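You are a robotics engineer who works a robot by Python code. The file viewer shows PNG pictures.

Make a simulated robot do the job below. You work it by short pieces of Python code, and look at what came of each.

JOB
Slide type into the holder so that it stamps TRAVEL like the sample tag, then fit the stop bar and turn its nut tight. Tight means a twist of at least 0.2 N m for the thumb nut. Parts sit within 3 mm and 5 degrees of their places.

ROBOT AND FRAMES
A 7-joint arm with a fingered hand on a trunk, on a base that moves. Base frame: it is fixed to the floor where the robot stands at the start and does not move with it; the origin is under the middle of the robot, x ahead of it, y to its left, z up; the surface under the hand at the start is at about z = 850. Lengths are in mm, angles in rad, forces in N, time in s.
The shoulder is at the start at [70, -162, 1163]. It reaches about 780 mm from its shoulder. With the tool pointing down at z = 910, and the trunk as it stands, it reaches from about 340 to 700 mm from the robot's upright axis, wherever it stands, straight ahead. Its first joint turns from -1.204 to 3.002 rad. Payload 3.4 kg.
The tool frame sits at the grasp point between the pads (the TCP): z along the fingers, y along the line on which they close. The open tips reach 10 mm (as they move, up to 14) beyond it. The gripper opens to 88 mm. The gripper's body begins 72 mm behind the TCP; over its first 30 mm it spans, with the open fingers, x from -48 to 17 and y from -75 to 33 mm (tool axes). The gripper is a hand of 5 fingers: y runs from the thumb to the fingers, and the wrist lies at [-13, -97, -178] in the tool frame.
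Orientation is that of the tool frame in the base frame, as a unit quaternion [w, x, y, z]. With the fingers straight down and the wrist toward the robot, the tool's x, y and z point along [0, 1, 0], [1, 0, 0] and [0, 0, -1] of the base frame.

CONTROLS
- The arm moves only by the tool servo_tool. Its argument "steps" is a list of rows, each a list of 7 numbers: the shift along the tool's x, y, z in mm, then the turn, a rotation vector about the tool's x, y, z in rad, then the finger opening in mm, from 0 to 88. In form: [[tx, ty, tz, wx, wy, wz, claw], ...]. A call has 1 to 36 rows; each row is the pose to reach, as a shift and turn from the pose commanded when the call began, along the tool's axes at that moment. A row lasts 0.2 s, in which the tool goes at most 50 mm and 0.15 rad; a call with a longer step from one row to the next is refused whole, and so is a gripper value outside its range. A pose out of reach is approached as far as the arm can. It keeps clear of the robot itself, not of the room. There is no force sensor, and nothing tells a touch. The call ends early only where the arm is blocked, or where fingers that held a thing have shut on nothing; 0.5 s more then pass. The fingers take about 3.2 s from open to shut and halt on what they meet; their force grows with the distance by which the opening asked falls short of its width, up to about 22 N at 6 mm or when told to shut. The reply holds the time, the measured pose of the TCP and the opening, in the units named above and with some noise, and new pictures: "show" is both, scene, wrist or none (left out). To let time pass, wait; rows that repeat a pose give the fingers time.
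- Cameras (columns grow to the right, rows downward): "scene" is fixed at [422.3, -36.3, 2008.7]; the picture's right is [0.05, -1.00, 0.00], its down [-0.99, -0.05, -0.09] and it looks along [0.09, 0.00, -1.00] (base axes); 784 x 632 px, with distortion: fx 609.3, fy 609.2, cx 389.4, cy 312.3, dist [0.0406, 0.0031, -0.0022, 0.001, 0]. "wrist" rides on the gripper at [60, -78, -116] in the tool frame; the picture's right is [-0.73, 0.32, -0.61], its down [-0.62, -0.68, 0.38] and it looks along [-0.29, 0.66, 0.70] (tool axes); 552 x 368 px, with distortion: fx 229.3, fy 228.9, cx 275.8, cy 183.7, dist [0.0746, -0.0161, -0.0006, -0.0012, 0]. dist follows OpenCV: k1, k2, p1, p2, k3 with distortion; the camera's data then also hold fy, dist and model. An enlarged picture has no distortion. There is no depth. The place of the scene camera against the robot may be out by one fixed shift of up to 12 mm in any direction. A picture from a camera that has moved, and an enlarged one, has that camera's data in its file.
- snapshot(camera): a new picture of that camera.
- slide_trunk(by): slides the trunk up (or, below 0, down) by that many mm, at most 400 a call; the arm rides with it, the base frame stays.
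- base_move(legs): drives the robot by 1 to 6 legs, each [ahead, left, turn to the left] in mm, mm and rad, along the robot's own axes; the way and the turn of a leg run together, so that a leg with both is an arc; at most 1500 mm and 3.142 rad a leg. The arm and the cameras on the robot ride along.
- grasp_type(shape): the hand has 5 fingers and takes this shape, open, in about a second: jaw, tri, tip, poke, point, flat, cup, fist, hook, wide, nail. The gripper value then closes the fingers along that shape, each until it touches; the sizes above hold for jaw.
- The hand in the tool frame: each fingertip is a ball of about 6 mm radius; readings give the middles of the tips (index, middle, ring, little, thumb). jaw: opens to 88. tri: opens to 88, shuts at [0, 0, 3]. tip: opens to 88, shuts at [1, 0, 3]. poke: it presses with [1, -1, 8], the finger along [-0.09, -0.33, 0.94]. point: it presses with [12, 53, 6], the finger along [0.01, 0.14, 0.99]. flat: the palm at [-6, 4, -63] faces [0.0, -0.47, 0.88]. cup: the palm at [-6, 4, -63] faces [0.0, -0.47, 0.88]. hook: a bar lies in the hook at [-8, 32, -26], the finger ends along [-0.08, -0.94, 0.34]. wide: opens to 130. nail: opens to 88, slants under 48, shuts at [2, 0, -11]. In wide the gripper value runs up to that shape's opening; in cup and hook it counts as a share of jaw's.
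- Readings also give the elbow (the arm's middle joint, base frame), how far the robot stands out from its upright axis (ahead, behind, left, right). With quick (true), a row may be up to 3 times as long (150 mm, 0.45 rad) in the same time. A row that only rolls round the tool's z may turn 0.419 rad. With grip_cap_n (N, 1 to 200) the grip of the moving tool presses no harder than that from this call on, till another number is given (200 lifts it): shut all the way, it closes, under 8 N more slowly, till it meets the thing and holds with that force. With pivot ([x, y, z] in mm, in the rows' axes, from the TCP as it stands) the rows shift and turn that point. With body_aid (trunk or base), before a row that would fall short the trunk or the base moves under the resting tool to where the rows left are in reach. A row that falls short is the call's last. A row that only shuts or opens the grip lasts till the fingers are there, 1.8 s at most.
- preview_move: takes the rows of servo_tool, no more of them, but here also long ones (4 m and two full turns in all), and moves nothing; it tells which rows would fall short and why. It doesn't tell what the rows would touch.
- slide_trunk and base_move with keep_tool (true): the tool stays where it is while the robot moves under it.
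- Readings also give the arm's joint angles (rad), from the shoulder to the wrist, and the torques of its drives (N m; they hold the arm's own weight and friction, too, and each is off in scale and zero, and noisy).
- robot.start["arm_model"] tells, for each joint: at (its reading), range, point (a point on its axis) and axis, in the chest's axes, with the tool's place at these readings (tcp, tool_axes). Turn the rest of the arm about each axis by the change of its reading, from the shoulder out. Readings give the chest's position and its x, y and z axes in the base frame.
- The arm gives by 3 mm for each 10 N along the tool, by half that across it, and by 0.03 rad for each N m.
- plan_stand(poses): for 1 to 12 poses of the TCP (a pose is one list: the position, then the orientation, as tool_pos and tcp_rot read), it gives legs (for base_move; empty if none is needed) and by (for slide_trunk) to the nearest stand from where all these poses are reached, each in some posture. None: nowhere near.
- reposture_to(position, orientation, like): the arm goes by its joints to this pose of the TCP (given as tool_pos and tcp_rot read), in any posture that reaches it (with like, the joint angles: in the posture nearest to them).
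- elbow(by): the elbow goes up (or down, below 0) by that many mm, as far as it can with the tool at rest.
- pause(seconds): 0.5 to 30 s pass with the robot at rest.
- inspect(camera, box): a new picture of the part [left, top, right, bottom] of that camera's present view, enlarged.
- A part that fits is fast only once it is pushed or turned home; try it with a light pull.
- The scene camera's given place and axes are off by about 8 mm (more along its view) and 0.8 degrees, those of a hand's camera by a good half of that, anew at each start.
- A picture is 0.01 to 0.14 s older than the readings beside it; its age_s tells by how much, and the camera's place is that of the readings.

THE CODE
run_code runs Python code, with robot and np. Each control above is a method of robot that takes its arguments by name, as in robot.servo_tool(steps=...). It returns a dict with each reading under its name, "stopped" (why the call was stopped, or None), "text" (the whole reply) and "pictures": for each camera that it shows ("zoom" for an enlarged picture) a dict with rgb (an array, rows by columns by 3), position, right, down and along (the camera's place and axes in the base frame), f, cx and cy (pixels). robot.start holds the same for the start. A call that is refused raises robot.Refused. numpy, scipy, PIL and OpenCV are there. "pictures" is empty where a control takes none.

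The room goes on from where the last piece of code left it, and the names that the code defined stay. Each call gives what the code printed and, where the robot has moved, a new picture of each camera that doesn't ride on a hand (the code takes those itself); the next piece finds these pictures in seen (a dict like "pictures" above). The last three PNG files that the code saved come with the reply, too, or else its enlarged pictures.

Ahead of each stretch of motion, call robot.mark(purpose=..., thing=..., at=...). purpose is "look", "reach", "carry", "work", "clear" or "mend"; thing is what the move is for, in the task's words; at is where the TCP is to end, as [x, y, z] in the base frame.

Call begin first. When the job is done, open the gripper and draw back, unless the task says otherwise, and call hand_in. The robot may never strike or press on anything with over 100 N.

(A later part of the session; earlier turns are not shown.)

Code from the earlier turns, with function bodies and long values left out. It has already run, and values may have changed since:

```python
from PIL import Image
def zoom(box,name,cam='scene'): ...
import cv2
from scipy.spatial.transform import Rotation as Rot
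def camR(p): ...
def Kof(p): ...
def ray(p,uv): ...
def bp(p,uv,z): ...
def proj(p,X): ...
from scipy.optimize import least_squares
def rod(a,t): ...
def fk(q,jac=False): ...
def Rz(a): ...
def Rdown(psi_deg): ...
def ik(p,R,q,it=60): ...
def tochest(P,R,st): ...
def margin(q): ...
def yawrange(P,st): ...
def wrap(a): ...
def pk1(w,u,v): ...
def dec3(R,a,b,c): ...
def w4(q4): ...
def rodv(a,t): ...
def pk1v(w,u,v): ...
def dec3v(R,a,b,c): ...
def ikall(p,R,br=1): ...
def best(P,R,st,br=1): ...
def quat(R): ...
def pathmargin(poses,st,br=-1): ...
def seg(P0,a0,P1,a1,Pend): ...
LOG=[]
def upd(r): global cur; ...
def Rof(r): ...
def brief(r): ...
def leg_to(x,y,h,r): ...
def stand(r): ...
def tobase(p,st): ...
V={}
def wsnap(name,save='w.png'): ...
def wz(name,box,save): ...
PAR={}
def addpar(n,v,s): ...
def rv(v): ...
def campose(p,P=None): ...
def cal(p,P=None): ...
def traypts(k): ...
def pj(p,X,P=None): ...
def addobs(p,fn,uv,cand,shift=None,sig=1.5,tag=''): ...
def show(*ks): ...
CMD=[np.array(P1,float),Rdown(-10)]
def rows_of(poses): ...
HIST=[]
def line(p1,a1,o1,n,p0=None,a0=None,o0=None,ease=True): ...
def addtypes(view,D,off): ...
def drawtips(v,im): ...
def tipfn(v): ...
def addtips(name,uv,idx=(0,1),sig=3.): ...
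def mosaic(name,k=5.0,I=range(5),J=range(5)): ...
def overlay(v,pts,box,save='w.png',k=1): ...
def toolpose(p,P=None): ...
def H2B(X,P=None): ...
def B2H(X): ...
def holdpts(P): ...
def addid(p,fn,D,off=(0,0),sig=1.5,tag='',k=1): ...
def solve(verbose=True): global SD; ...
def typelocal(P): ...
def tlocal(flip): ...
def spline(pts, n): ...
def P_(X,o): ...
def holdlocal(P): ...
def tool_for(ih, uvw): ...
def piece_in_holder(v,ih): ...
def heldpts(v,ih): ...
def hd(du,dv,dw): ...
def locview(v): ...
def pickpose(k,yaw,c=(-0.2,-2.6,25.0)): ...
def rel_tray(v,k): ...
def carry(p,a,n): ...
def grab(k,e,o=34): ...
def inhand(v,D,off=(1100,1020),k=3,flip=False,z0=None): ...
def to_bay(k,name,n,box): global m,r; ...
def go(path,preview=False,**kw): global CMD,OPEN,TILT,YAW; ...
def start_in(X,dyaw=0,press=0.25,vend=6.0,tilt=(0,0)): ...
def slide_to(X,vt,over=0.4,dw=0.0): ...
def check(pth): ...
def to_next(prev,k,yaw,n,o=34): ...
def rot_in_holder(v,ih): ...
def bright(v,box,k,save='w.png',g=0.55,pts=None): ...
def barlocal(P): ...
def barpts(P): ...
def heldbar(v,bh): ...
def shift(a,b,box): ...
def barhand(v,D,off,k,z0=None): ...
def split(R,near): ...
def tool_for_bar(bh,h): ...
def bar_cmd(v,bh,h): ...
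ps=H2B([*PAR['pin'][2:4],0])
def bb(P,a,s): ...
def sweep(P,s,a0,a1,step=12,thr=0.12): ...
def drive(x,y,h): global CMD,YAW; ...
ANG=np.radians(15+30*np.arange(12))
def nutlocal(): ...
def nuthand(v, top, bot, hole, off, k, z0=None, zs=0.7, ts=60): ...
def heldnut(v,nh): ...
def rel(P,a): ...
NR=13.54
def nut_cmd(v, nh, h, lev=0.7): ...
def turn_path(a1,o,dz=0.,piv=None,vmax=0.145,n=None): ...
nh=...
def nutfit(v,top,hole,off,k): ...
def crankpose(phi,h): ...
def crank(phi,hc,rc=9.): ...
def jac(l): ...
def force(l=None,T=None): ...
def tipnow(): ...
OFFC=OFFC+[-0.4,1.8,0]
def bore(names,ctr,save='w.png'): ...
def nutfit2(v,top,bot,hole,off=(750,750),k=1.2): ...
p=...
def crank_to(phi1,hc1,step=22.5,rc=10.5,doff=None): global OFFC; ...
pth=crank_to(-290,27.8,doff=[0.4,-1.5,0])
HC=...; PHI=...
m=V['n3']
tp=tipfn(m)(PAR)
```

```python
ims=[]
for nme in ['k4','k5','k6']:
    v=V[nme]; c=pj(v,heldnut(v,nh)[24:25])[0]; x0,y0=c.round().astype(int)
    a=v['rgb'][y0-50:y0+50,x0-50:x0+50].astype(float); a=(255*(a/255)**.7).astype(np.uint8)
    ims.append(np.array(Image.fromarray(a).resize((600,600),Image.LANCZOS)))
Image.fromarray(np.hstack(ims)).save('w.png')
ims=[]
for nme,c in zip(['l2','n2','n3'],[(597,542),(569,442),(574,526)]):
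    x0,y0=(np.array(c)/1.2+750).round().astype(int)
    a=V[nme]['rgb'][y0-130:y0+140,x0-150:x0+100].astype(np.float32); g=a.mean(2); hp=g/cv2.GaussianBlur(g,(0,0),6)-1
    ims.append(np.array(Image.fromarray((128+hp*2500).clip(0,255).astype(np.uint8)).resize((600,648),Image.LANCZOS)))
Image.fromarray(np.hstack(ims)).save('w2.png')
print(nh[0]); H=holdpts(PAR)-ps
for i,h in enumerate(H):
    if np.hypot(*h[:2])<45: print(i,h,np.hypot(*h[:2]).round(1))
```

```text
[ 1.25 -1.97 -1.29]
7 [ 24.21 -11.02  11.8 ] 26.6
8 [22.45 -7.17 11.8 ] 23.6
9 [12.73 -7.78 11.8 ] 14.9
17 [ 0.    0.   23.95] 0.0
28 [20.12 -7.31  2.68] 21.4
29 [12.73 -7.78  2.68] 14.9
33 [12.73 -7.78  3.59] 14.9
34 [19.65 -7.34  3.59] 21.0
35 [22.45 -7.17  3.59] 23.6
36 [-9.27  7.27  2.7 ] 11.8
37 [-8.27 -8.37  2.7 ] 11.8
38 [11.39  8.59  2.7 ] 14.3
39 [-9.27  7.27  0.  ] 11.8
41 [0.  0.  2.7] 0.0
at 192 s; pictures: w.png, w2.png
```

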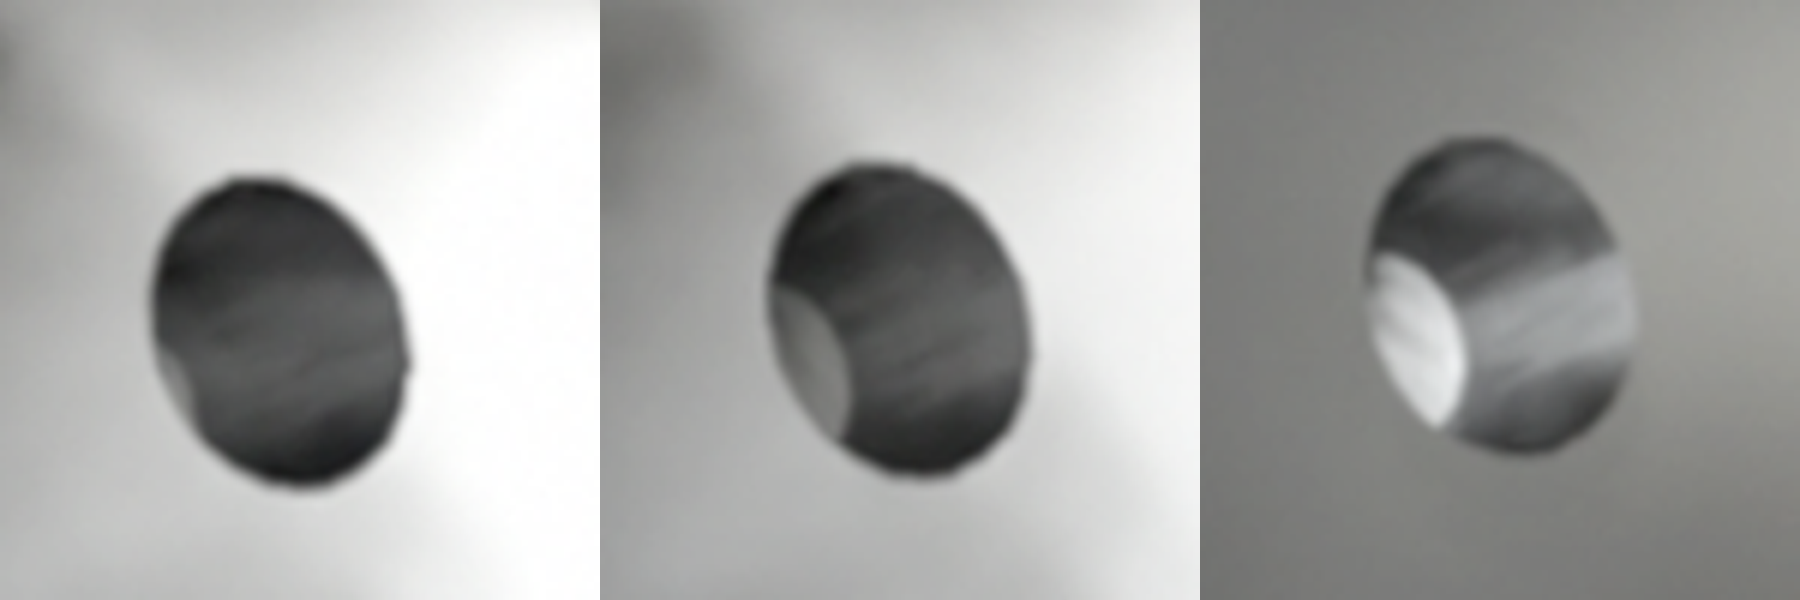

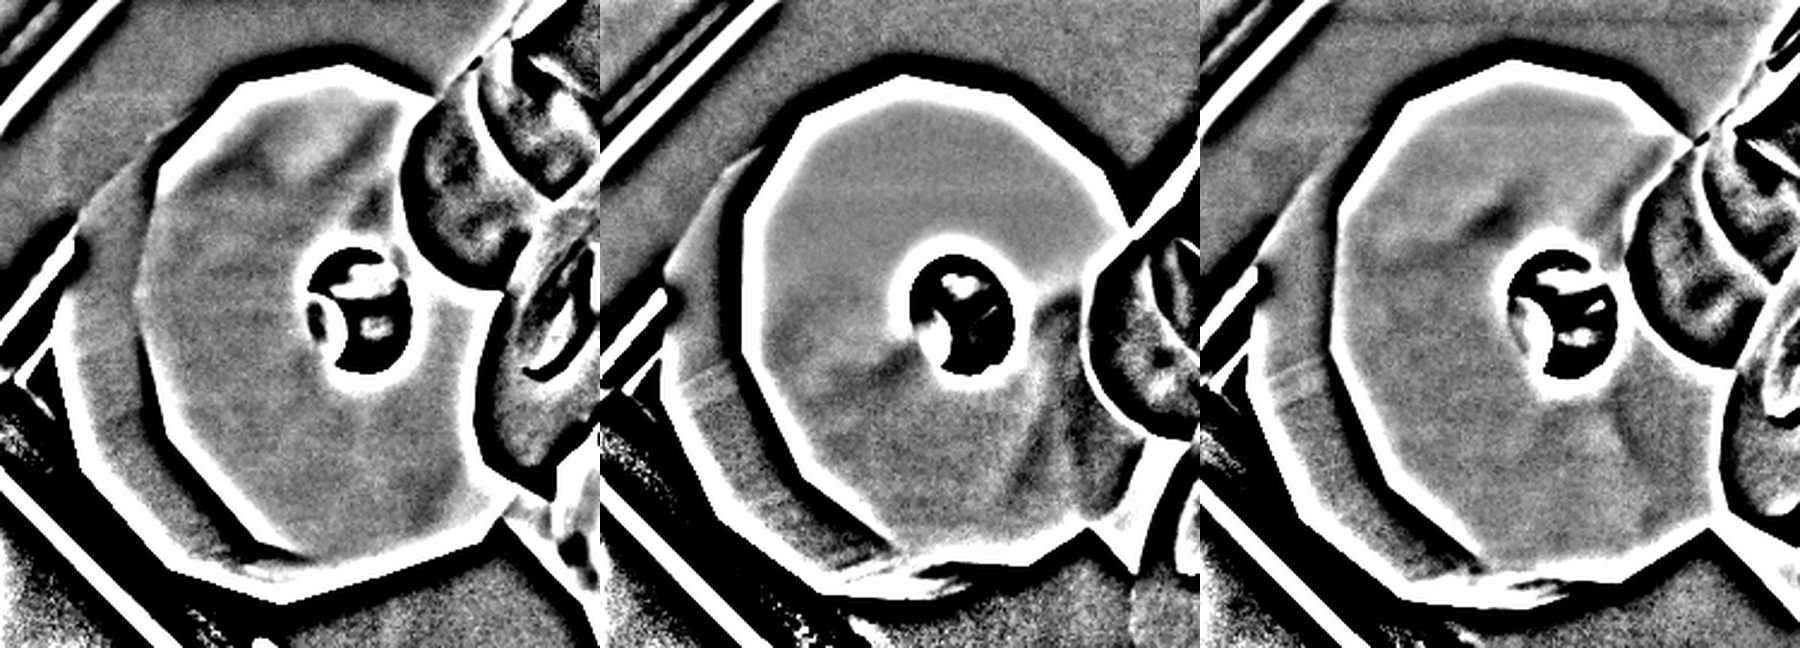

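```python
rng=np.random.default_rng(0); M=30000
S=dict(mu=rng.uniform(.3,1.6,M),tau=rng.uniform(5,80,M),rho=rng.uniform(0,4,M),cx=rng.uniform(.2,.9,M),cy=rng.uniform(.8,2.6,M),tn=rng.uniform(0,2.5,M),o=rng.normal(0,.8,(M,2)),N1=rng.uniform(2.5,6,M))
EX,EY=Rdown(105)[:2,0],Rdown(105)[:2,1]
def simstep(S,p,psi,c,N):
    K=np.outer(EX,EX)[None]/S['cx'][:,None,None]+np.outer(EY,EY)[None]/S['cy'][:,None,None]
    b=np.einsum('nij,nj->ni',K,c+S['o']-p); t=np.c_[-p[:,1],p[:,0]]; n=len(p)
    s=np.full(n,.3); a=np.full(n,.03); tau=S['tau']+S['tn']*N
    for it in range(14):
        w=S['mu']*N/np.maximum(s,1e-4); u=tau/np.maximum(a,1e-6)
        d=w*((t*t).sum(1)+S['rho']**2)+u
        A=K+w[:,None,None]*np.eye(2)-(w*w/d)[:,None,None]*t[:,:,None]*t[:,None,:]
        det=A[:,0,0]*A[:,1,1]-A[:,0,1]**2
        dp=np.c_[A[:,1,1]*b[:,0]-A[:,0,1]*b[:,1],A[:,0,0]*b[:,1]-A[:,0,1]*b[:,0]]/det[:,None]
        dq=w*(t*dp).sum(1)/d
        s=np.sqrt(((dp-dq[:,None]*t)**2).sum(1)+(S['rho']*dq)**2); a=abs(dq)
    return p+dp-.5*dq[:,None]**2*p,psi+dq
def simpath(S,p,psi,C,N,sub=4):
    for c0,c1 in zip(C[:-1],C[1:]):
        for k in range(1,sub+1): p,psi=simstep(S,p,psi,c0+(c1-c0)*k/sub,N)
    return p,psi
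cir=lambda ph,r:r*np.array([np.cos(np.radians(ph)),np.sin(np.radians(ph))])
import time; t0=time.time()
p=cir(97,9)+S['o']; psi=np.zeros(M)
p1,s1=simpath(S,p,psi,[cir(97-357*i/16,9) for i in range(17)],S['N1'],3)
p2,s2=simpath(S,p1,s1,[cir(100,9)]+[cir(92-17*i,10.5)+[-.4,1.8] for i in range(7)],15)
p3,s3=simpath(S,p2,s2,[cir(-10-280*i/13,10.5)+[-.4,1.8]+np.array([.4,-1.5])*min(1,i/3) for i in range(14)],15)
d=np.degrees
cost=(d(s1)/3)**2+((p1-[-.8,6.7])**2).sum(1)/1.2+((p2-[8.5,6.0])**2).sum(1)/1+((p3-[4.15,6.7])**2).sum(1)/1+((d(s2-s1)+40)/20)**2+((d(s3-s2)+2.5)/25)**2
ii=np.argsort(cost)[:15]
for i in ii: print(round(cost[i],1),{k:np.round(v[i],2).tolist() for k,v in S.items()},p1[i],p2[i],p3[i],d([s1[i],s2[i]-s1[i],s3[i]-s2[i]]).round())
print(time.time()-t0)
```

```text
2.3 {'mu': 0.56, 'tau': 46.49, 'rho': 1.42, 'cx': 0.23, 'cy': 1.63, 'tn': 0.53, 'o': [1.15, -0.47], 'N1': 3.62} [-0.6   7.36] [8.75 6.92] [3.79 5.95] [ -0. -30.  -8.]
2.6 {'mu': 0.33, 'tau': 16.84, 'rho': 0.63, 'cx': 0.27, 'cy': 2.19, 'tn': 1.14, 'o': [0.32, -1.44], 'N1': 2.66} [-1.36  7.  ] [8.45 6.26] [3.09 6.73] [ -0. -35. -28.]
2.7 {'mu': 0.64, 'tau': 50.99, 'rho': 0.95, 'cx': 0.26, 'cy': 1.66, 'tn': 0.44, 'o': [1.01, 1.07], 'N1': 5.98} [-0.71  7.1 ] [8.39 7.15] [3.52 6.07] [ -1. -32.  -1.]
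2.9 {'mu': 0.4, 'tau': 21.1, 'rho': 2.31, 'cx': 0.32, 'cy': 2.6, 'tn': 0.51, 'o': [0.42, -0.14], 'N1': 4.14} [-1.25  7.21] [8.1  6.63] [3.25 5.68] [ -0. -41.  -8.]
3.0 {'mu': 0.39, 'tau': 30.65, 'rho': 1.21, 'cx': 0.29, 'cy': 2.14, 'tn': 0.35, 'o': [0.71, 0.37], 'N1': 5.46} [-1.01  7.55] [8.7  7.01] [3.39 7.41] [ -0. -38. -13.]
3.2 {'mu': 0.37, 'tau': 23.42, 'rho': 1.42, 'cx': 0.53, 'cy': 2.58, 'tn': 0.56, 'o': [1.36, 0.22], 'N1': 3.99} [-0.6   7.72] [8.47 6.43] [3.29 5.56] [ -0. -40.  -7.]
3.3 {'mu': 0.64, 'tau': 34.57, 'rho': 1.25, 'cx': 0.23, 'cy': 1.71, 'tn': 0.99, 'o': [0.61, 0.09], 'N1': 4.79} [-1.08  6.87] [8.11 6.34] [3.28 5.35] [ -2. -41.  -5.]
3.5 {'mu': 0.42, 'tau': 26.54, 'rho': 0.61, 'cx': 0.31, 'cy': 2.38, 'tn': 0.56, 'o': [0.18, -0.29], 'N1': 5.18} [-1.48  6.52] [7.87 6.19] [2.9  5.72] [ -1. -42. -11.]
3.5 {'mu': 0.44, 'tau': 39.52, 'rho': 0.11, 'cx': 0.21, 'cy': 2.46, 'tn': 0.26, 'o': [0.2, 0.68], 'N1': 5.99} [-1.14  6.81] [8.21 7.6 ] [3.62 6.41] [ -0. -27.  -1.]
3.6 {'mu': 0.59, 'tau': 30.65, 'rho': 3.1, 'cx': 0.23, 'cy': 1.67, 'tn': 0.65, 'o': [0.46, -0.45], 'N1': 3.66} [-1.27  7.22] [8.07 6.72] [3.14 5.54] [ -0. -38. -10.]
3.6 {'mu': 0.39, 'tau': 20.19, 'rho': 1.11, 'cx': 0.34, 'cy': 2.56, 'tn': 1.04, 'o': [1.11, 0.55], 'N1': 3.61} [-0.62  8.25] [8.77 7.15] [3.86 6.33] [ -0. -39.  -3.]
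3.8 {'mu': 0.56, 'tau': 36.67, 'rho': 1.97, 'cx': 0.26, 'cy': 1.57, 'tn': 0.88, 'o': [1.78, 0.51], 'N1': 4.91} [-0.05  7.78] [9.47 7.04] [4.17 6.87] [ -1. -33.  -9.]
3.8 {'mu': 0.48, 'tau': 36.99, 'rho': 0.58, 'cx': 0.22, 'cy': 2.09, 'tn': 0.93, 'o': [0.94, -0.43], 'N1': 3.49} [-0.69  7.35] [8.61 7.33] [4.03 5.62] [ -0. -26.  -3.]
3.9 {'mu': 0.41, 'tau': 29.27, 'rho': 1.24, 'cx': 0.63, 'cy': 1.8, 'tn': 1.32, 'o': [2.29, -0.17], 'N1': 5.49} [-0.18  7.01] [8.99 6.63] [3.   6.16] [ -0. -21. -17.]
3.9 {'mu': 0.59, 'tau': 32.16, 'rho': 2.67, 'cx': 0.27, 'cy': 1.39, 'tn': 1.43, 'o': [1.3, 0.04], 'N1': 5.55} [-0.65  7.13] [8.81 7.09] [3.38 6.7 ] [ -3. -28. -13.]
8.25613522529602
at 192 s; pictures: none, as the robot has not moved
```

```python
def hist(S):
    n=len(S['mu']); p=cir(97,9)+S['o']; psi=np.zeros(n)
    p1,s1=simpath(S,p,psi,[cir(97-357*i/16,9) for i in range(17)],S['N1'],3)
    p2,s2=simpath(S,p1,s1,[cir(100,9)]+[cir(92-17*i,10.5)+[-.4,1.8] for i in range(7)],15)
    p3,s3=simpath(S,p2,s2,[cir(-10-280*i/13,10.5)+[-.4,1.8]+np.array([.4,-1.5])*min(1,i/3) for i in range(14)],15)
    return (d(s1)/3)**2+((p1-[-.8,6.7])**2).sum(1)/1.2+((p2-[8.5,6.0])**2).sum(1)/1+((p3-[4.15,6.7])**2).sum(1)/1+((d(s2-s1)+40)/20)**2+((d(s3-s2)+2.5)/25)**2,p3
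ii=np.argsort(cost)[:80]; E={k:v[ii] for k,v in S.items()}; pe=p3[ii]
print('cost up to',cost[ii[-1]],'mu',np.percentile(E['mu'],[5,50,95]),'tau',np.percentile(E['tau']+15*E['tn'],[5,50,95]))
def lead(ph,x):
    r,lx,ly,ox,oy,ry=x; e=cir(ph,1); t=np.array([e[1],-e[0]])
    return r*e+lx*(t@EX)*EX+(ly*(t@EY)+ry*(e@EY))*EY+[ox,oy]
c_now=cir(-290,10.5)+[0,.3]
def trial(x,N,turns=2):
    p=pe.copy(); psi=np.zeros(len(p)); c=c_now; rm=np.zeros(len(p))
    for i in range(1,16*turns+1):
        c1=lead(75-22.5*i,x); p,psi=simpath(E,p,psi,[c,c1],N,2); c=c1; rm=np.maximum(rm,np.linalg.norm(p,axis=1))
    return -d(psi)/360/turns,rm
for N in (15,21):
    mu_=np.array([9.5,2,8,-.8,0,0]); sg=np.array([1,1,2.5,.6,.8,2])
    for g in range(7):
        X=mu_+sg*rng.normal(size=(30,6)); sc=[]
        for x in X:
            e,rm=trial(x,N); sc.append(e.mean()-(np.clip(rm-11.5,0,2)).mean())
        el=X[np.argsort(sc)[-7:]]; mu_=el.mean(0); sg=.5*sg+.5*el.std(0)
    e,rm=trial(mu_,N); print(N,mu_,np.percentile(e,[5,25,50,75]),np.percentile(rm,[5,50,95]))
```

```text
cost up to 6.9124304282820574 mu [0.33 0.51 0.79] tau [30.37 48.06 84.13]
15 [10.76  2.63 10.33 -0.87  0.8  -0.5 ] [0.4  0.7  0.8  0.87] [ 9.95 10.76 11.63]
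21 [10.62  2.33 12.69 -0.72  0.33  0.59] [0.4  0.73 0.84 0.9 ] [ 8.75 10.38 11.56]
at 192 s; pictures: none, as the robot has not moved
```

```python
OFF0=OFFC-[0,.3,0]; XL=np.array([10.6,2.6,10.5,-0.8,0.6,-0.3])
def crank2(ph0,ph1,h0,h1,step=22.5):
    n=int(np.ceil(abs(ph1-ph0)/step-1e-6))
    return [(ps+np.r_[lead(ph0+(ph1-ph0)*i/n,XL),h0+(h1-h0)*i/n]+OFF0,105,88) for i in range(1,n+1)]
pth=crank2(75,-285,27.6,26.4)
if check(pth):
    robot.mark(purpose='work',thing='thumb nut',at=pth[-1][0].tolist())
    r=go(pth); PHI,HC=-285,26.4; tipnow()
    m=mosaic('n4',I=range(1,4),J=range(2,5))
    overlay(m,None,(750,750,1750,1750),'w.png',1.2)
```

```text
16 rows; max step 10.7 0.0
every row is in reach
stop None pos [430.0, 272.5, 900.5] yaw 104.93 z [-0.008, 0.011, -1.0] open 0.0 q [0.744, 1.105, -1.803, 1.602, 2.334, -0.161, -1.581] base [26.3, 239.1, 0.716] chest z 1420.7
   err [-0.58 -0.19  6.09] [11.11  7.51 -1.19]
tip [ 5.64  9.38 33.71] r 10.9 phi 59 [0.9, 3.3, 3.2] F [  2.65   0.38 -19.46] [2.81, 3.99, 0.56, -3.52, -0.4, 0.7, -0.27]
at 196 s; pictures: scene, w.png
```

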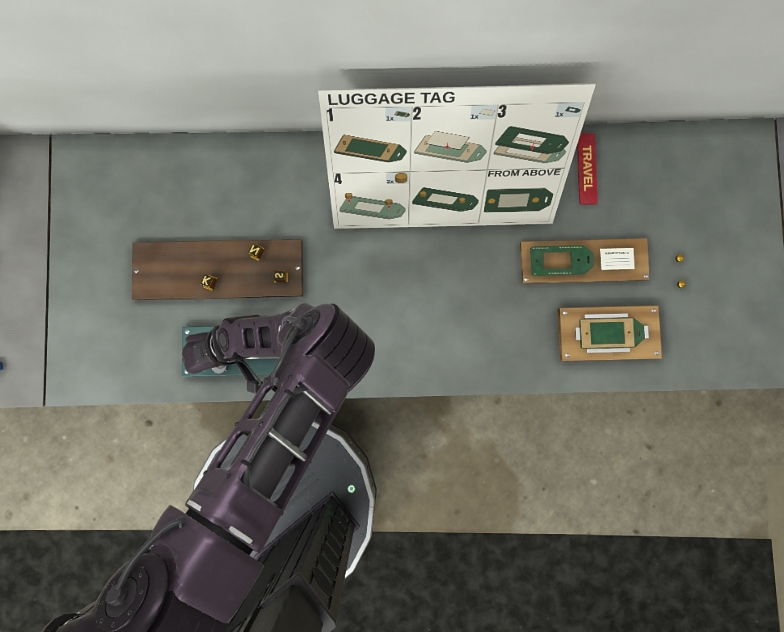

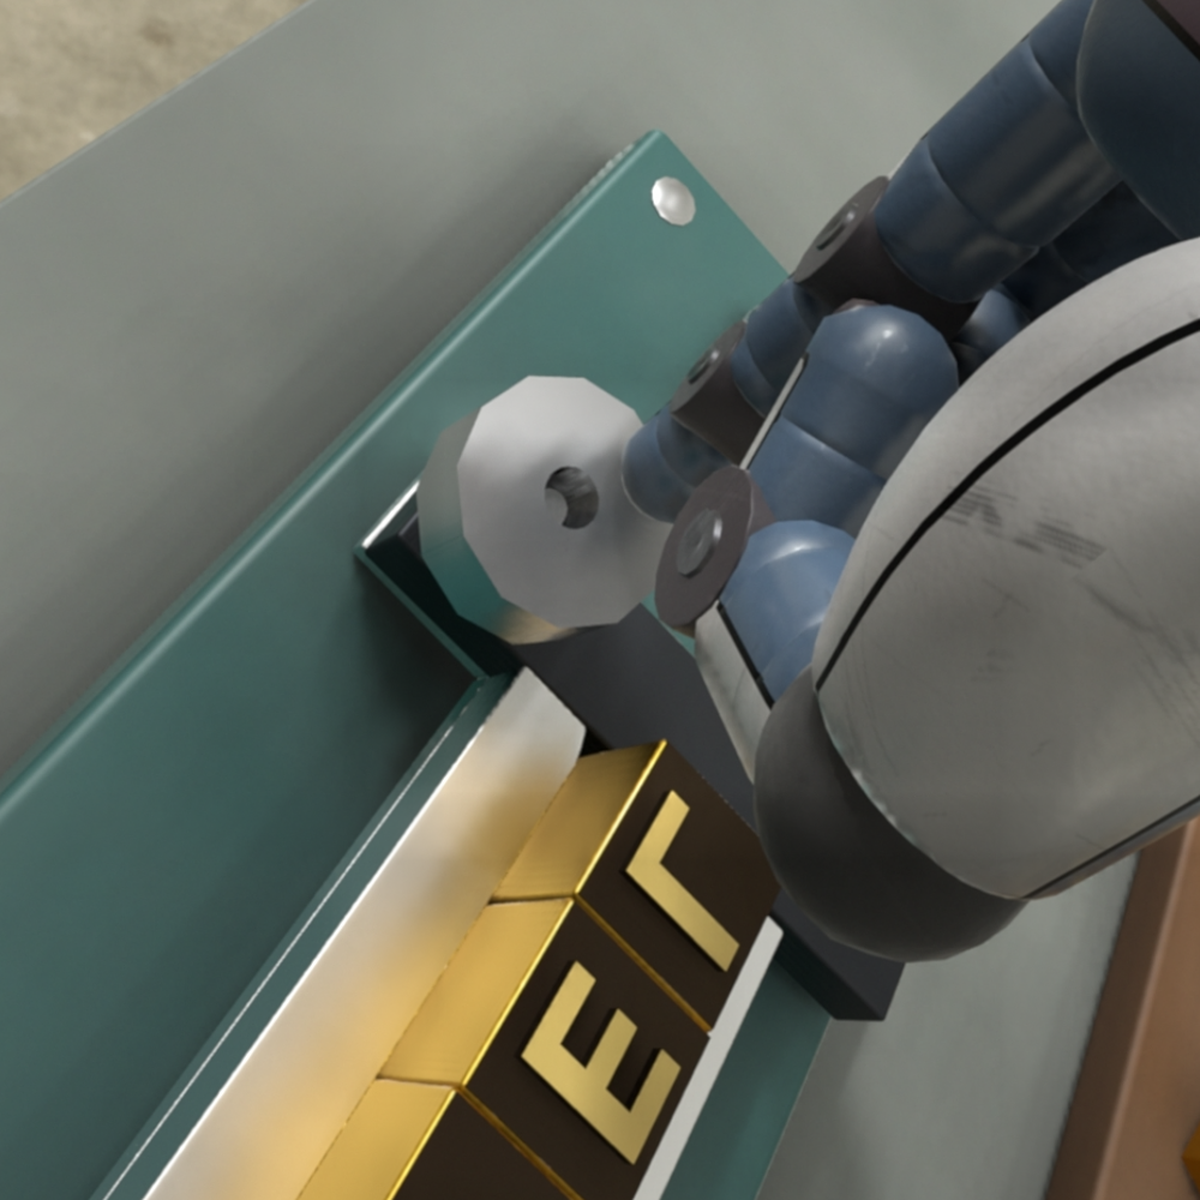

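```python
m=V['n4']
addid(m,holdpts,{19:(673,201),9:(526,667),8:(586,728),7:(575,766),4:(782,930),37:(356,552)},(750,750),k=1.2,tag='n4')
locview(m)
x=nutfit(m,[(529,376),(583,378),(629,409),(481,408),(457,466),(464,534),(502,593),(559,626),(616,622)],[(571,497)],(750,750),1.2)
tp=tipfn(m)(PAR); print(tp[0]-ps)
bore(['n1','n2','n3','n4'],[(602,551),(569,442),(574,526),(571,497)])
ims=[]
for nme,c in zip(['n1','n2','n3','n4'],[(602,551),(569,442),(574,526),(571,497)]):
    x0,y0=(np.array(c)/1.2+750).round().astype(int)
    a=V[nme]['rgb'][y0-100:y0+160,x0-190:x0+70].astype(float); a=(255*(a/255)**.65).astype(np.uint8)
    ims.append(np.array(Image.fromarray(a).resize((780,780),Image.LANCZOS)))
Image.fromarray(np.vstack([np.hstack(ims[:2]),np.hstack(ims[2:])])).save('w2.png')
```

```text
vn4 [-0.69 -0.17 -0.11 -1.09  1.72 -3.7 ] sd [0.23 0.26 0.46 3.51 3.66 2.88] maxres 3.4
nut top h 28.17 flat normal 20.7 (mod 30) [-0.08  0.14] maxres 2.9
[ 4.97  8.95 34.3 ]
at 196 s; pictures: w.png, w2.png
```

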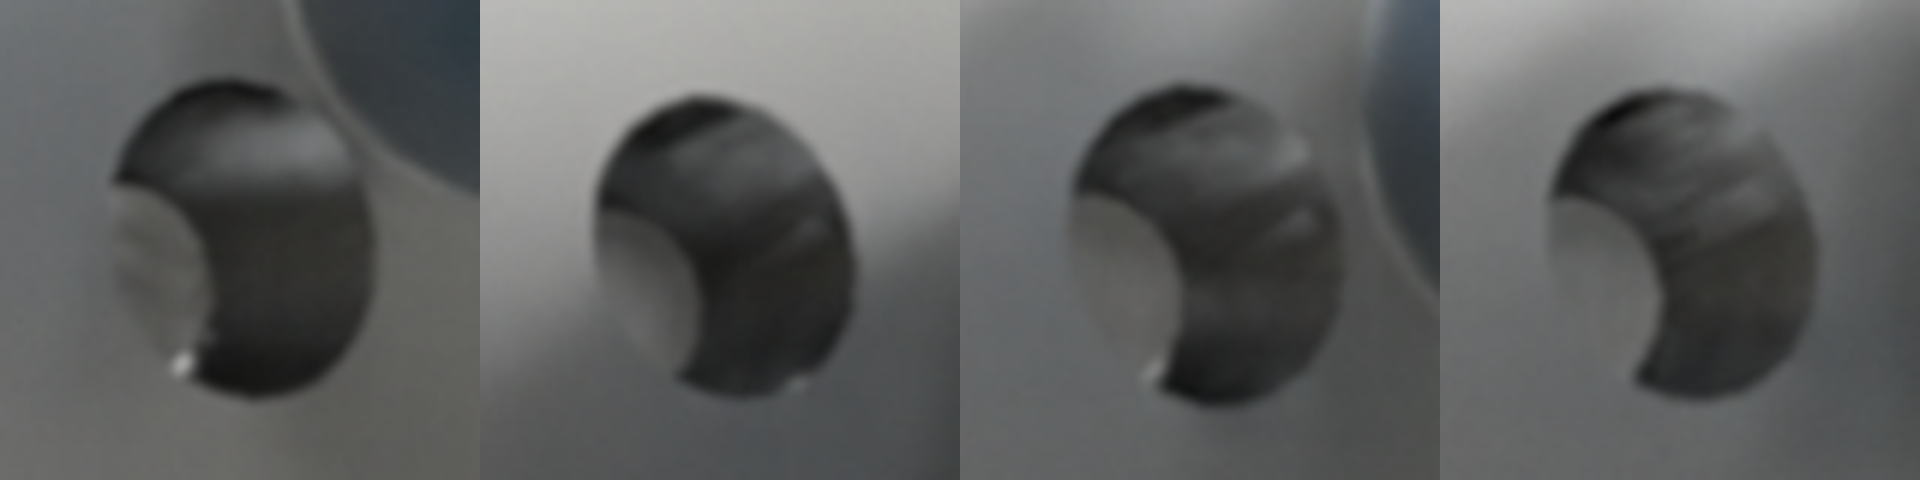

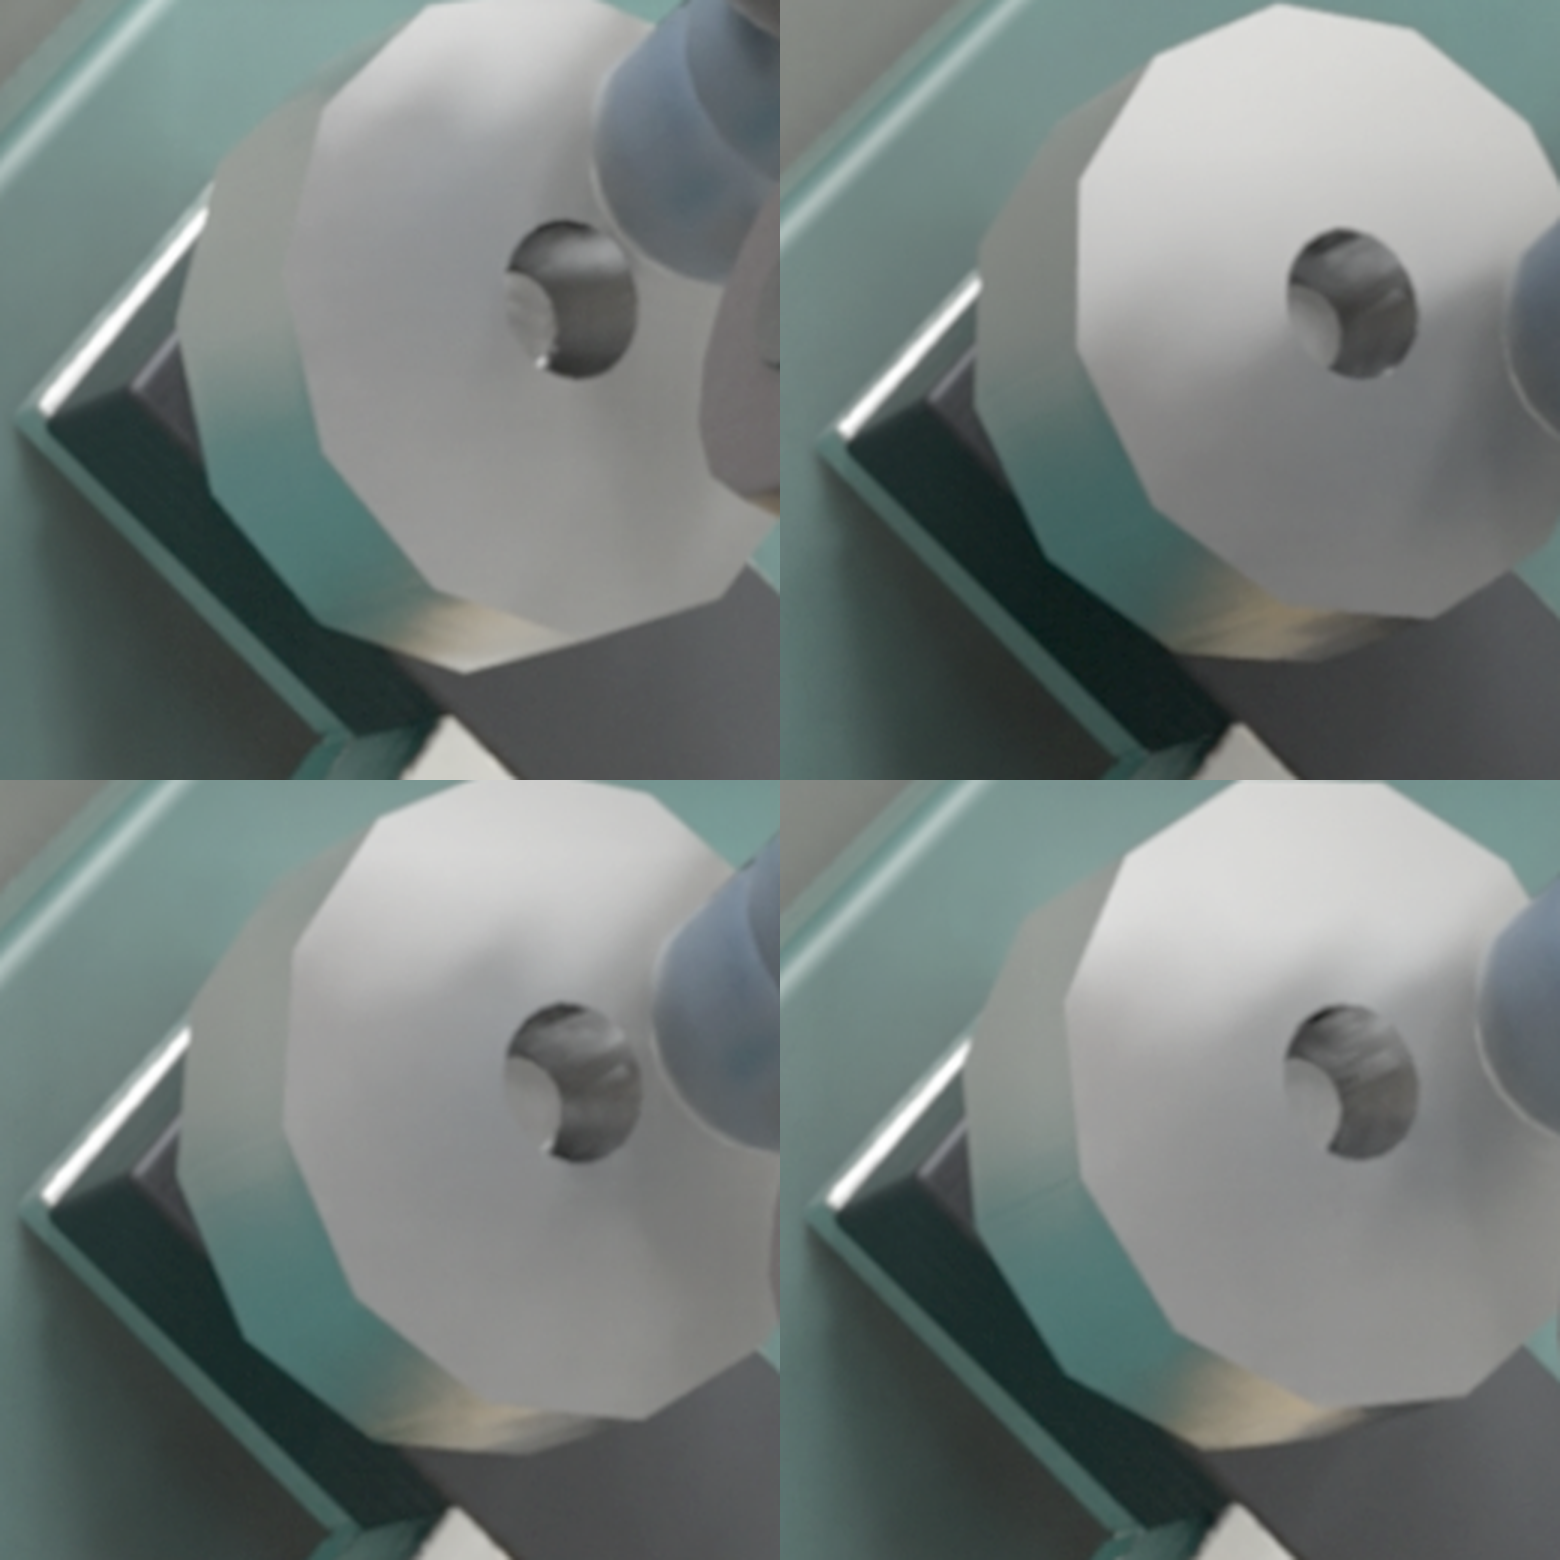

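```python
for k,v in PAR.items():
    if not (k.startswith('v') and k[1:] in V): print(k,np.round(v,2))
for nme in ['j1','j2','k1','l1','i5','i4','h1','n2']:
    v=V[nme]; print(nme,toolpose(v)[0],cal(v)['position'])
ims=[np.array(Image.fromarray(V[n]['rgb']).resize((900,607),Image.LANCZOS)) for n in ['j1','j2','k1','l1','i5','h1']]
Image.fromarray(np.vstack([np.hstack(ims[:2]),np.hstack(ims[2:4]),np.hstack(ims[4:])])).save('w.png')
```

```text
sc [  1.67  -1.44  -0.52  -5.93  -6.58 -14.9 ]
he [-1.54  6.05  3.51 -1.69  4.03 -6.79]
dim [19.49 17.51 25.61  2.53 26.37]
ztray [860.25]
tA [629.98 338.52  83.64]
tV [589.72 419.79 -91.51]
tR [585.67 356.78 -78.42]
tL [595.47 261.73 159.41]
tK [577.66 298.69 163.34]
tN [636.11 215.29 -25.97]
tT [643.35 163.24 -17.71]
tE [587.68 216.62  13.39]
tS [593.15 166.19 -88.14]
hold [456.15 259.31   3.63 863.64]
hw [ 21.84  14.44  10.59  12.11  71.9    3.96 110.05  13.65]
hh [ 2.68 11.8  11.83]
pin [ 30.06   8.45 -34.05   8.57  15.82  23.95]
scr [  37.06   75.18 -129.88    0.34]
scro [-4.95]
ft2 [6.24]
und [ 7.79  3.59 14.9 ]
pad [-42.84  16.42   0.74   2.7 ]
bar [501.81 -84.09  35.62]
bdim [81.24 15.42  8.67 63.96]
ztab [849.68]
j1 [ 470.99 -597.23  880.48] [ 427.06 -516.52  994.16]
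j2 [ 473.03 -594.12  862.95] [ 428.93 -513.33  976.5 ]
k1 [413.41 268.36 931.86] [ 503.94  247.16 1044.65]
l1 [420.27 264.73 919.98] [ 383.66  178.69 1032.34]
i5 [483.24 271.93 876.51] [440.68 192.39 991.52]
i4 [484.37 271.13 890.41] [ 444.12  191.43 1006.15]
h1 [500.23 -84.04 880.84] [407.67 -79.83 993.89]
n2 [432.35 267.54 901.04] [ 396.24  181.15 1013.28]
at 196 s; pictures: w.png
```

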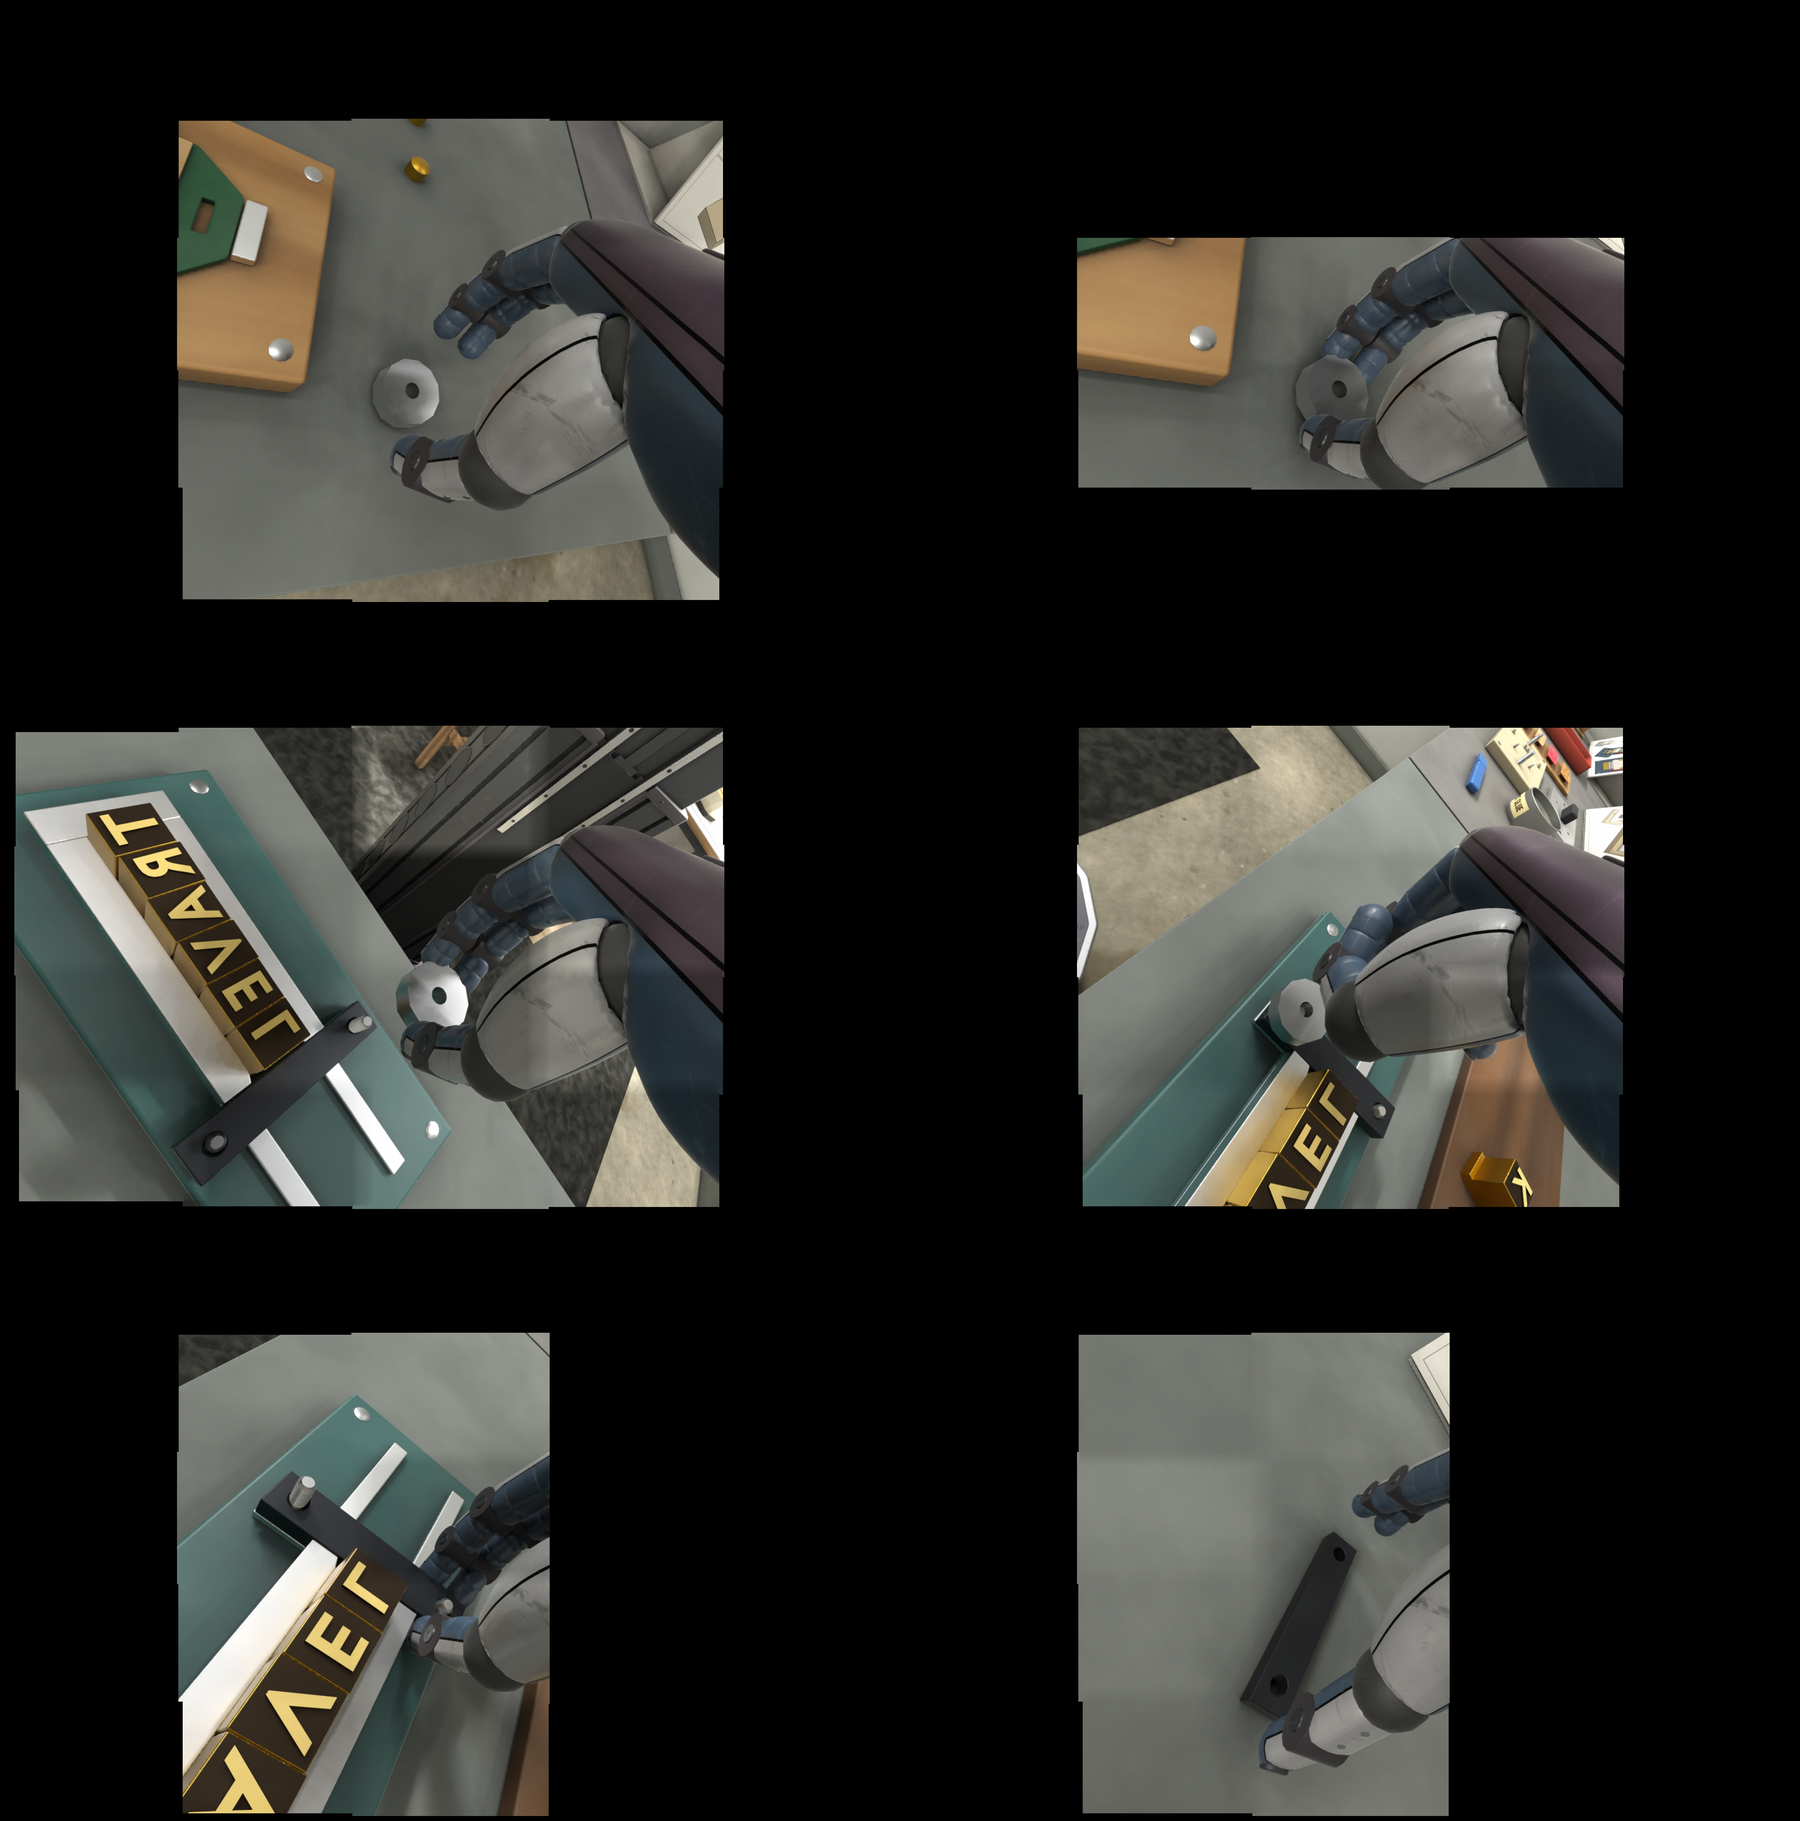

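```python
for h in HIST[-13:]: print(h[0],h[1],h[2]-h[0],Rot.from_matrix(h[3]@Rdown(h[1]).T).as_rotvec()*1e3,'stud in cmd tool',(ps+[0,0,28]-h[0])@Rdown(h[1]))
for nme in ['k2','k3','k4','k5','k6','l1','l2']:
    pt,Rt=toolpose(V[nme]); print(nme,pt,'stud in tool',(ps+[0,0,28]-pt)@Rt, PAR.get('v'+nme))
print(Rot.from_matrix(nh[1]).as_rotvec())
pth=[(ps+[0,0,45],y,88) for y in range(115,320,10)]
print(go(pth,preview=True)[:1500])
pth=[(ps+[0,0,28],y,88) for y in range(95,-20,-10)]
print(go(pth,preview=True)[:1500])
```

```text
[ 420.25 -169.29  932.  ] 183.91515313918572 [-3.65  0.09 -0.5 ] [ 1.36  1.46 -0.47] stud in cmd tool [-433.9   -31.07   40.36]
[419.18 265.69 903.24] 205.28647889756544 [2.12 1.51 0.76] [-20.39  -6.02  -2.15] stud in cmd tool [ 1.02 -2.22 11.61]
[418.47 266.15 896.55] 205.28598468713085 [ 0.03 -0.85 -0.05] [-27.45 -13.41  -0.46] stud in cmd tool [ 1.74 -2.66  4.91]
[418.72 266.07 892.96] 205.2859814740439 [ 0.58 -0.97  0.04] [-27.45 -13.41  -0.46] stud in cmd tool [ 1.56 -2.47  1.32]
[418.72 266.07 889.96] 205.2859814740439 [1.08 0.83 1.64] [-27.45 -13.41  -0.46] stud in cmd tool [ 1.56 -2.47 -1.68]
[424.51 266.11 889.56] 25.30000000000001 [-0.21 -2.21  1.74] [30.65 18.48  2.06] stud in cmd tool [ 0.88 -2.78 -2.08]
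[423.17 265.44 890.56] 25.30000000000001 [-1.37 -0.94  0.84] [30.66 18.48 -0.7 ] stud in cmd tool [ 0.91 -1.29 -1.08]
[421.62 265.71 920.  ] 105.0 [-0.22 -1.41  1.1 ] [7.67 3.03 1.06] stud in cmd tool [ 0.    0.   28.36]
[423.82 273.1  903.82] 105.0 [ 0.28 -0.4  -1.32] [3.44 4.49 1.06] stud in cmd tool [ 4.04 -6.57 12.18]
[423.48 275.45 899.21] 105 [-0.48 -1.45  1.89] [3.18 6.47 1.06] stud in cmd tool [ 4.31 -8.93  7.57]
[434.98 266.57 896.01] 105 [-1.88  0.23  6.09] [ 9.14  7.26 -0.93] stud in cmd tool [13.13  2.63  4.37]
[428.63 276.76 895.81] 105 [-1.03 -1.26  5.29] [4.91 8.72 1.06] stud in cmd tool [ 9.63 -8.85  4.17]
[430.58 272.69 894.41] 105 [-0.58 -0.19  6.09] [11.11  7.51 -1.19] stud in cmd tool [10.46 -4.42  2.77]
k2 [420.02 264.93 903.3 ] stud in tool [-0.28 -1.81 11.65] [-0.71 -0.79 -0.19  0.54  0.57  0.16]
k3 [419.01 265.48 896.49] stud in tool [ 0.76 -2.45  4.88] [ 0.54 -0.23  0.07  1.21  0.15  0.14]
k4 [418.99 264.99 892.75] stud in tool [ 0.43 -2.68  1.12] None
k5 [419.3  265.6  891.27] stud in tool [ 0.89 -2.15 -0.33] [ 0.21 -0.47 -0.23 -0.78 -1.24 -0.76]
k6 [423.57 265.51 890.89] stud in tool [ 1.04 -1.68 -0.7 ] [-0.64  0.71 -0.4  -0.26  0.97 -1.53]
l1 [420.27 264.73 919.98] stud in tool [-1.58  0.36 28.35] [-0.06 -0.29 -0.49 -0.6   0.01 -1.71]
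l2 [422.68 271.89 902.54] stud in tool [ 2.57 -5.74 10.89] [-0.51 -0.74 -0.14 -0.17  0.43 -1.73]
[-0.01 -0.03 -0.09]
every row is in reach
fingertips at the last pose, as now bent (base frame): [[424.0, 264.0, 906.0], [414.0, 262.0, 948.0], [402.0, 255.0, 956.0], [394.0, 249.0, 960.0], [423.0, 271.0, 943.0]]
every row is in reach
fingertips at the last pose, as now bent (base frame): [[425.0, 266.0, 889.0], [417.0, 258.0, 931.0], [410.0, 247.0, 939.0], [406.0, 237.0, 943.0], [420.0, 271.0, 926.0]]
at 196 s; pictures: scene
```

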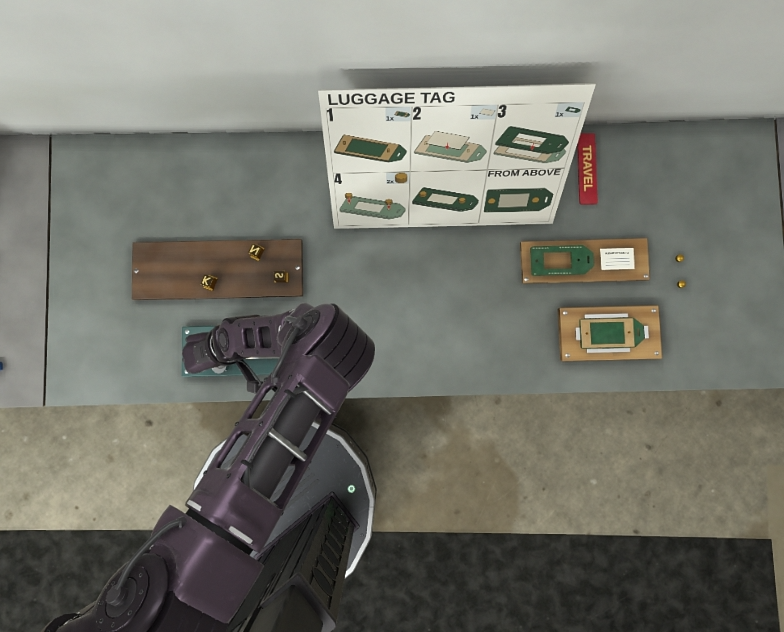

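```python
print([l['fingertips'] for l in LOG if l['shape']=='tri'][-3])
NC=np.array([0.5,-2.0,0])
def grip_at(yaw,h): return ps+[0,0,h]-Rdown(yaw)@NC+[0.4,0.5,0]
top=grip_at(285,47)
robot.mark(purpose='reach',thing='thumb nut',at=grip_at(285,28.3).tolist())
c=CMD[0]
pth=[(c+[0,2,5],105,88),(c+[-1,1,11],105,88),((c+top)/2+[0,0,6.5],105,88),(top,105,88)]
r=go(pth)
r=upd(robot.grasp_type(shape='tri')); brief(r)
ys=105+180*np.array([.05,.15,.27,.39,.51,.63,.75,.86,.95,1])
pth=[(top,y,max(36,88-5.6*(i+1))) for i,y in enumerate(ys)]+[(grip_at(285,h),285,36) for h in (44,40.5)]
if check(pth):
    r=go(pth,grip_cap_n=200); print(r['fingertips'],r['joint torques'])
    m=mosaic('o1',I=range(1,4),J=range(1,5))
    overlay(m,np.vstack([holdpts(PAR),ps+[0,0,27.9]]),(750,750,1750,1750),'w.png',1.2)
```

```text
[[6.9, 13.0, 3.0], [-8.4, 11.6, 3.6], [-20.1, -3.8, -54.9], [-30.3, -3.8, -58.9], [0.0, -18.4, 2.7]]
stop None pos [423.1, 263.5, 910.0] yaw 104.95 z [-0.004, 0.003, -1.0] open 0.0 q [0.801, 1.145, -1.892, 1.684, 2.279, -0.106, -1.522] base [26.4, 239.1, 0.716] chest z 1421.7
   err [ 1.05 -0.65 -0.64] [ 3.45  4.49 -0.93]
stop None pos [423.2, 263.4, 909.9] yaw 104.95 z [-0.004, 0.003, -1.0] open 79.7 q [0.801, 1.145, -1.89, 1.682, 2.281, -0.106, -1.522] base [26.3, 239.0, 0.716] chest z 1421.7
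12 rows; max step 3.5 0.377
every row is in reach
stop None pos [420.7, 263.4, 906.4] yaw -74.94 z [0.001, 0.006, -1.0] open 34.1 q [1.175, 0.531, -2.346, 1.653, 1.192, -1.319, -2.827] base [26.3, 239.0, 0.716] chest z 1420.5
   err [-1.35 -0.75  2.26] [ 6.21 -1.2   1.06]
[[6.6, 23.8, 3.1], [-7.0, 23.6, 3.0], [-20.6, -5.8, -46.5], [-31.6, -7.7, -51.0], [0.1, -23.9, 3.5]] [10.64, -0.11, 2.64, -0.49, 0.15, -0.39, 0.04]
at 201 s; pictures: scene, w.png
```

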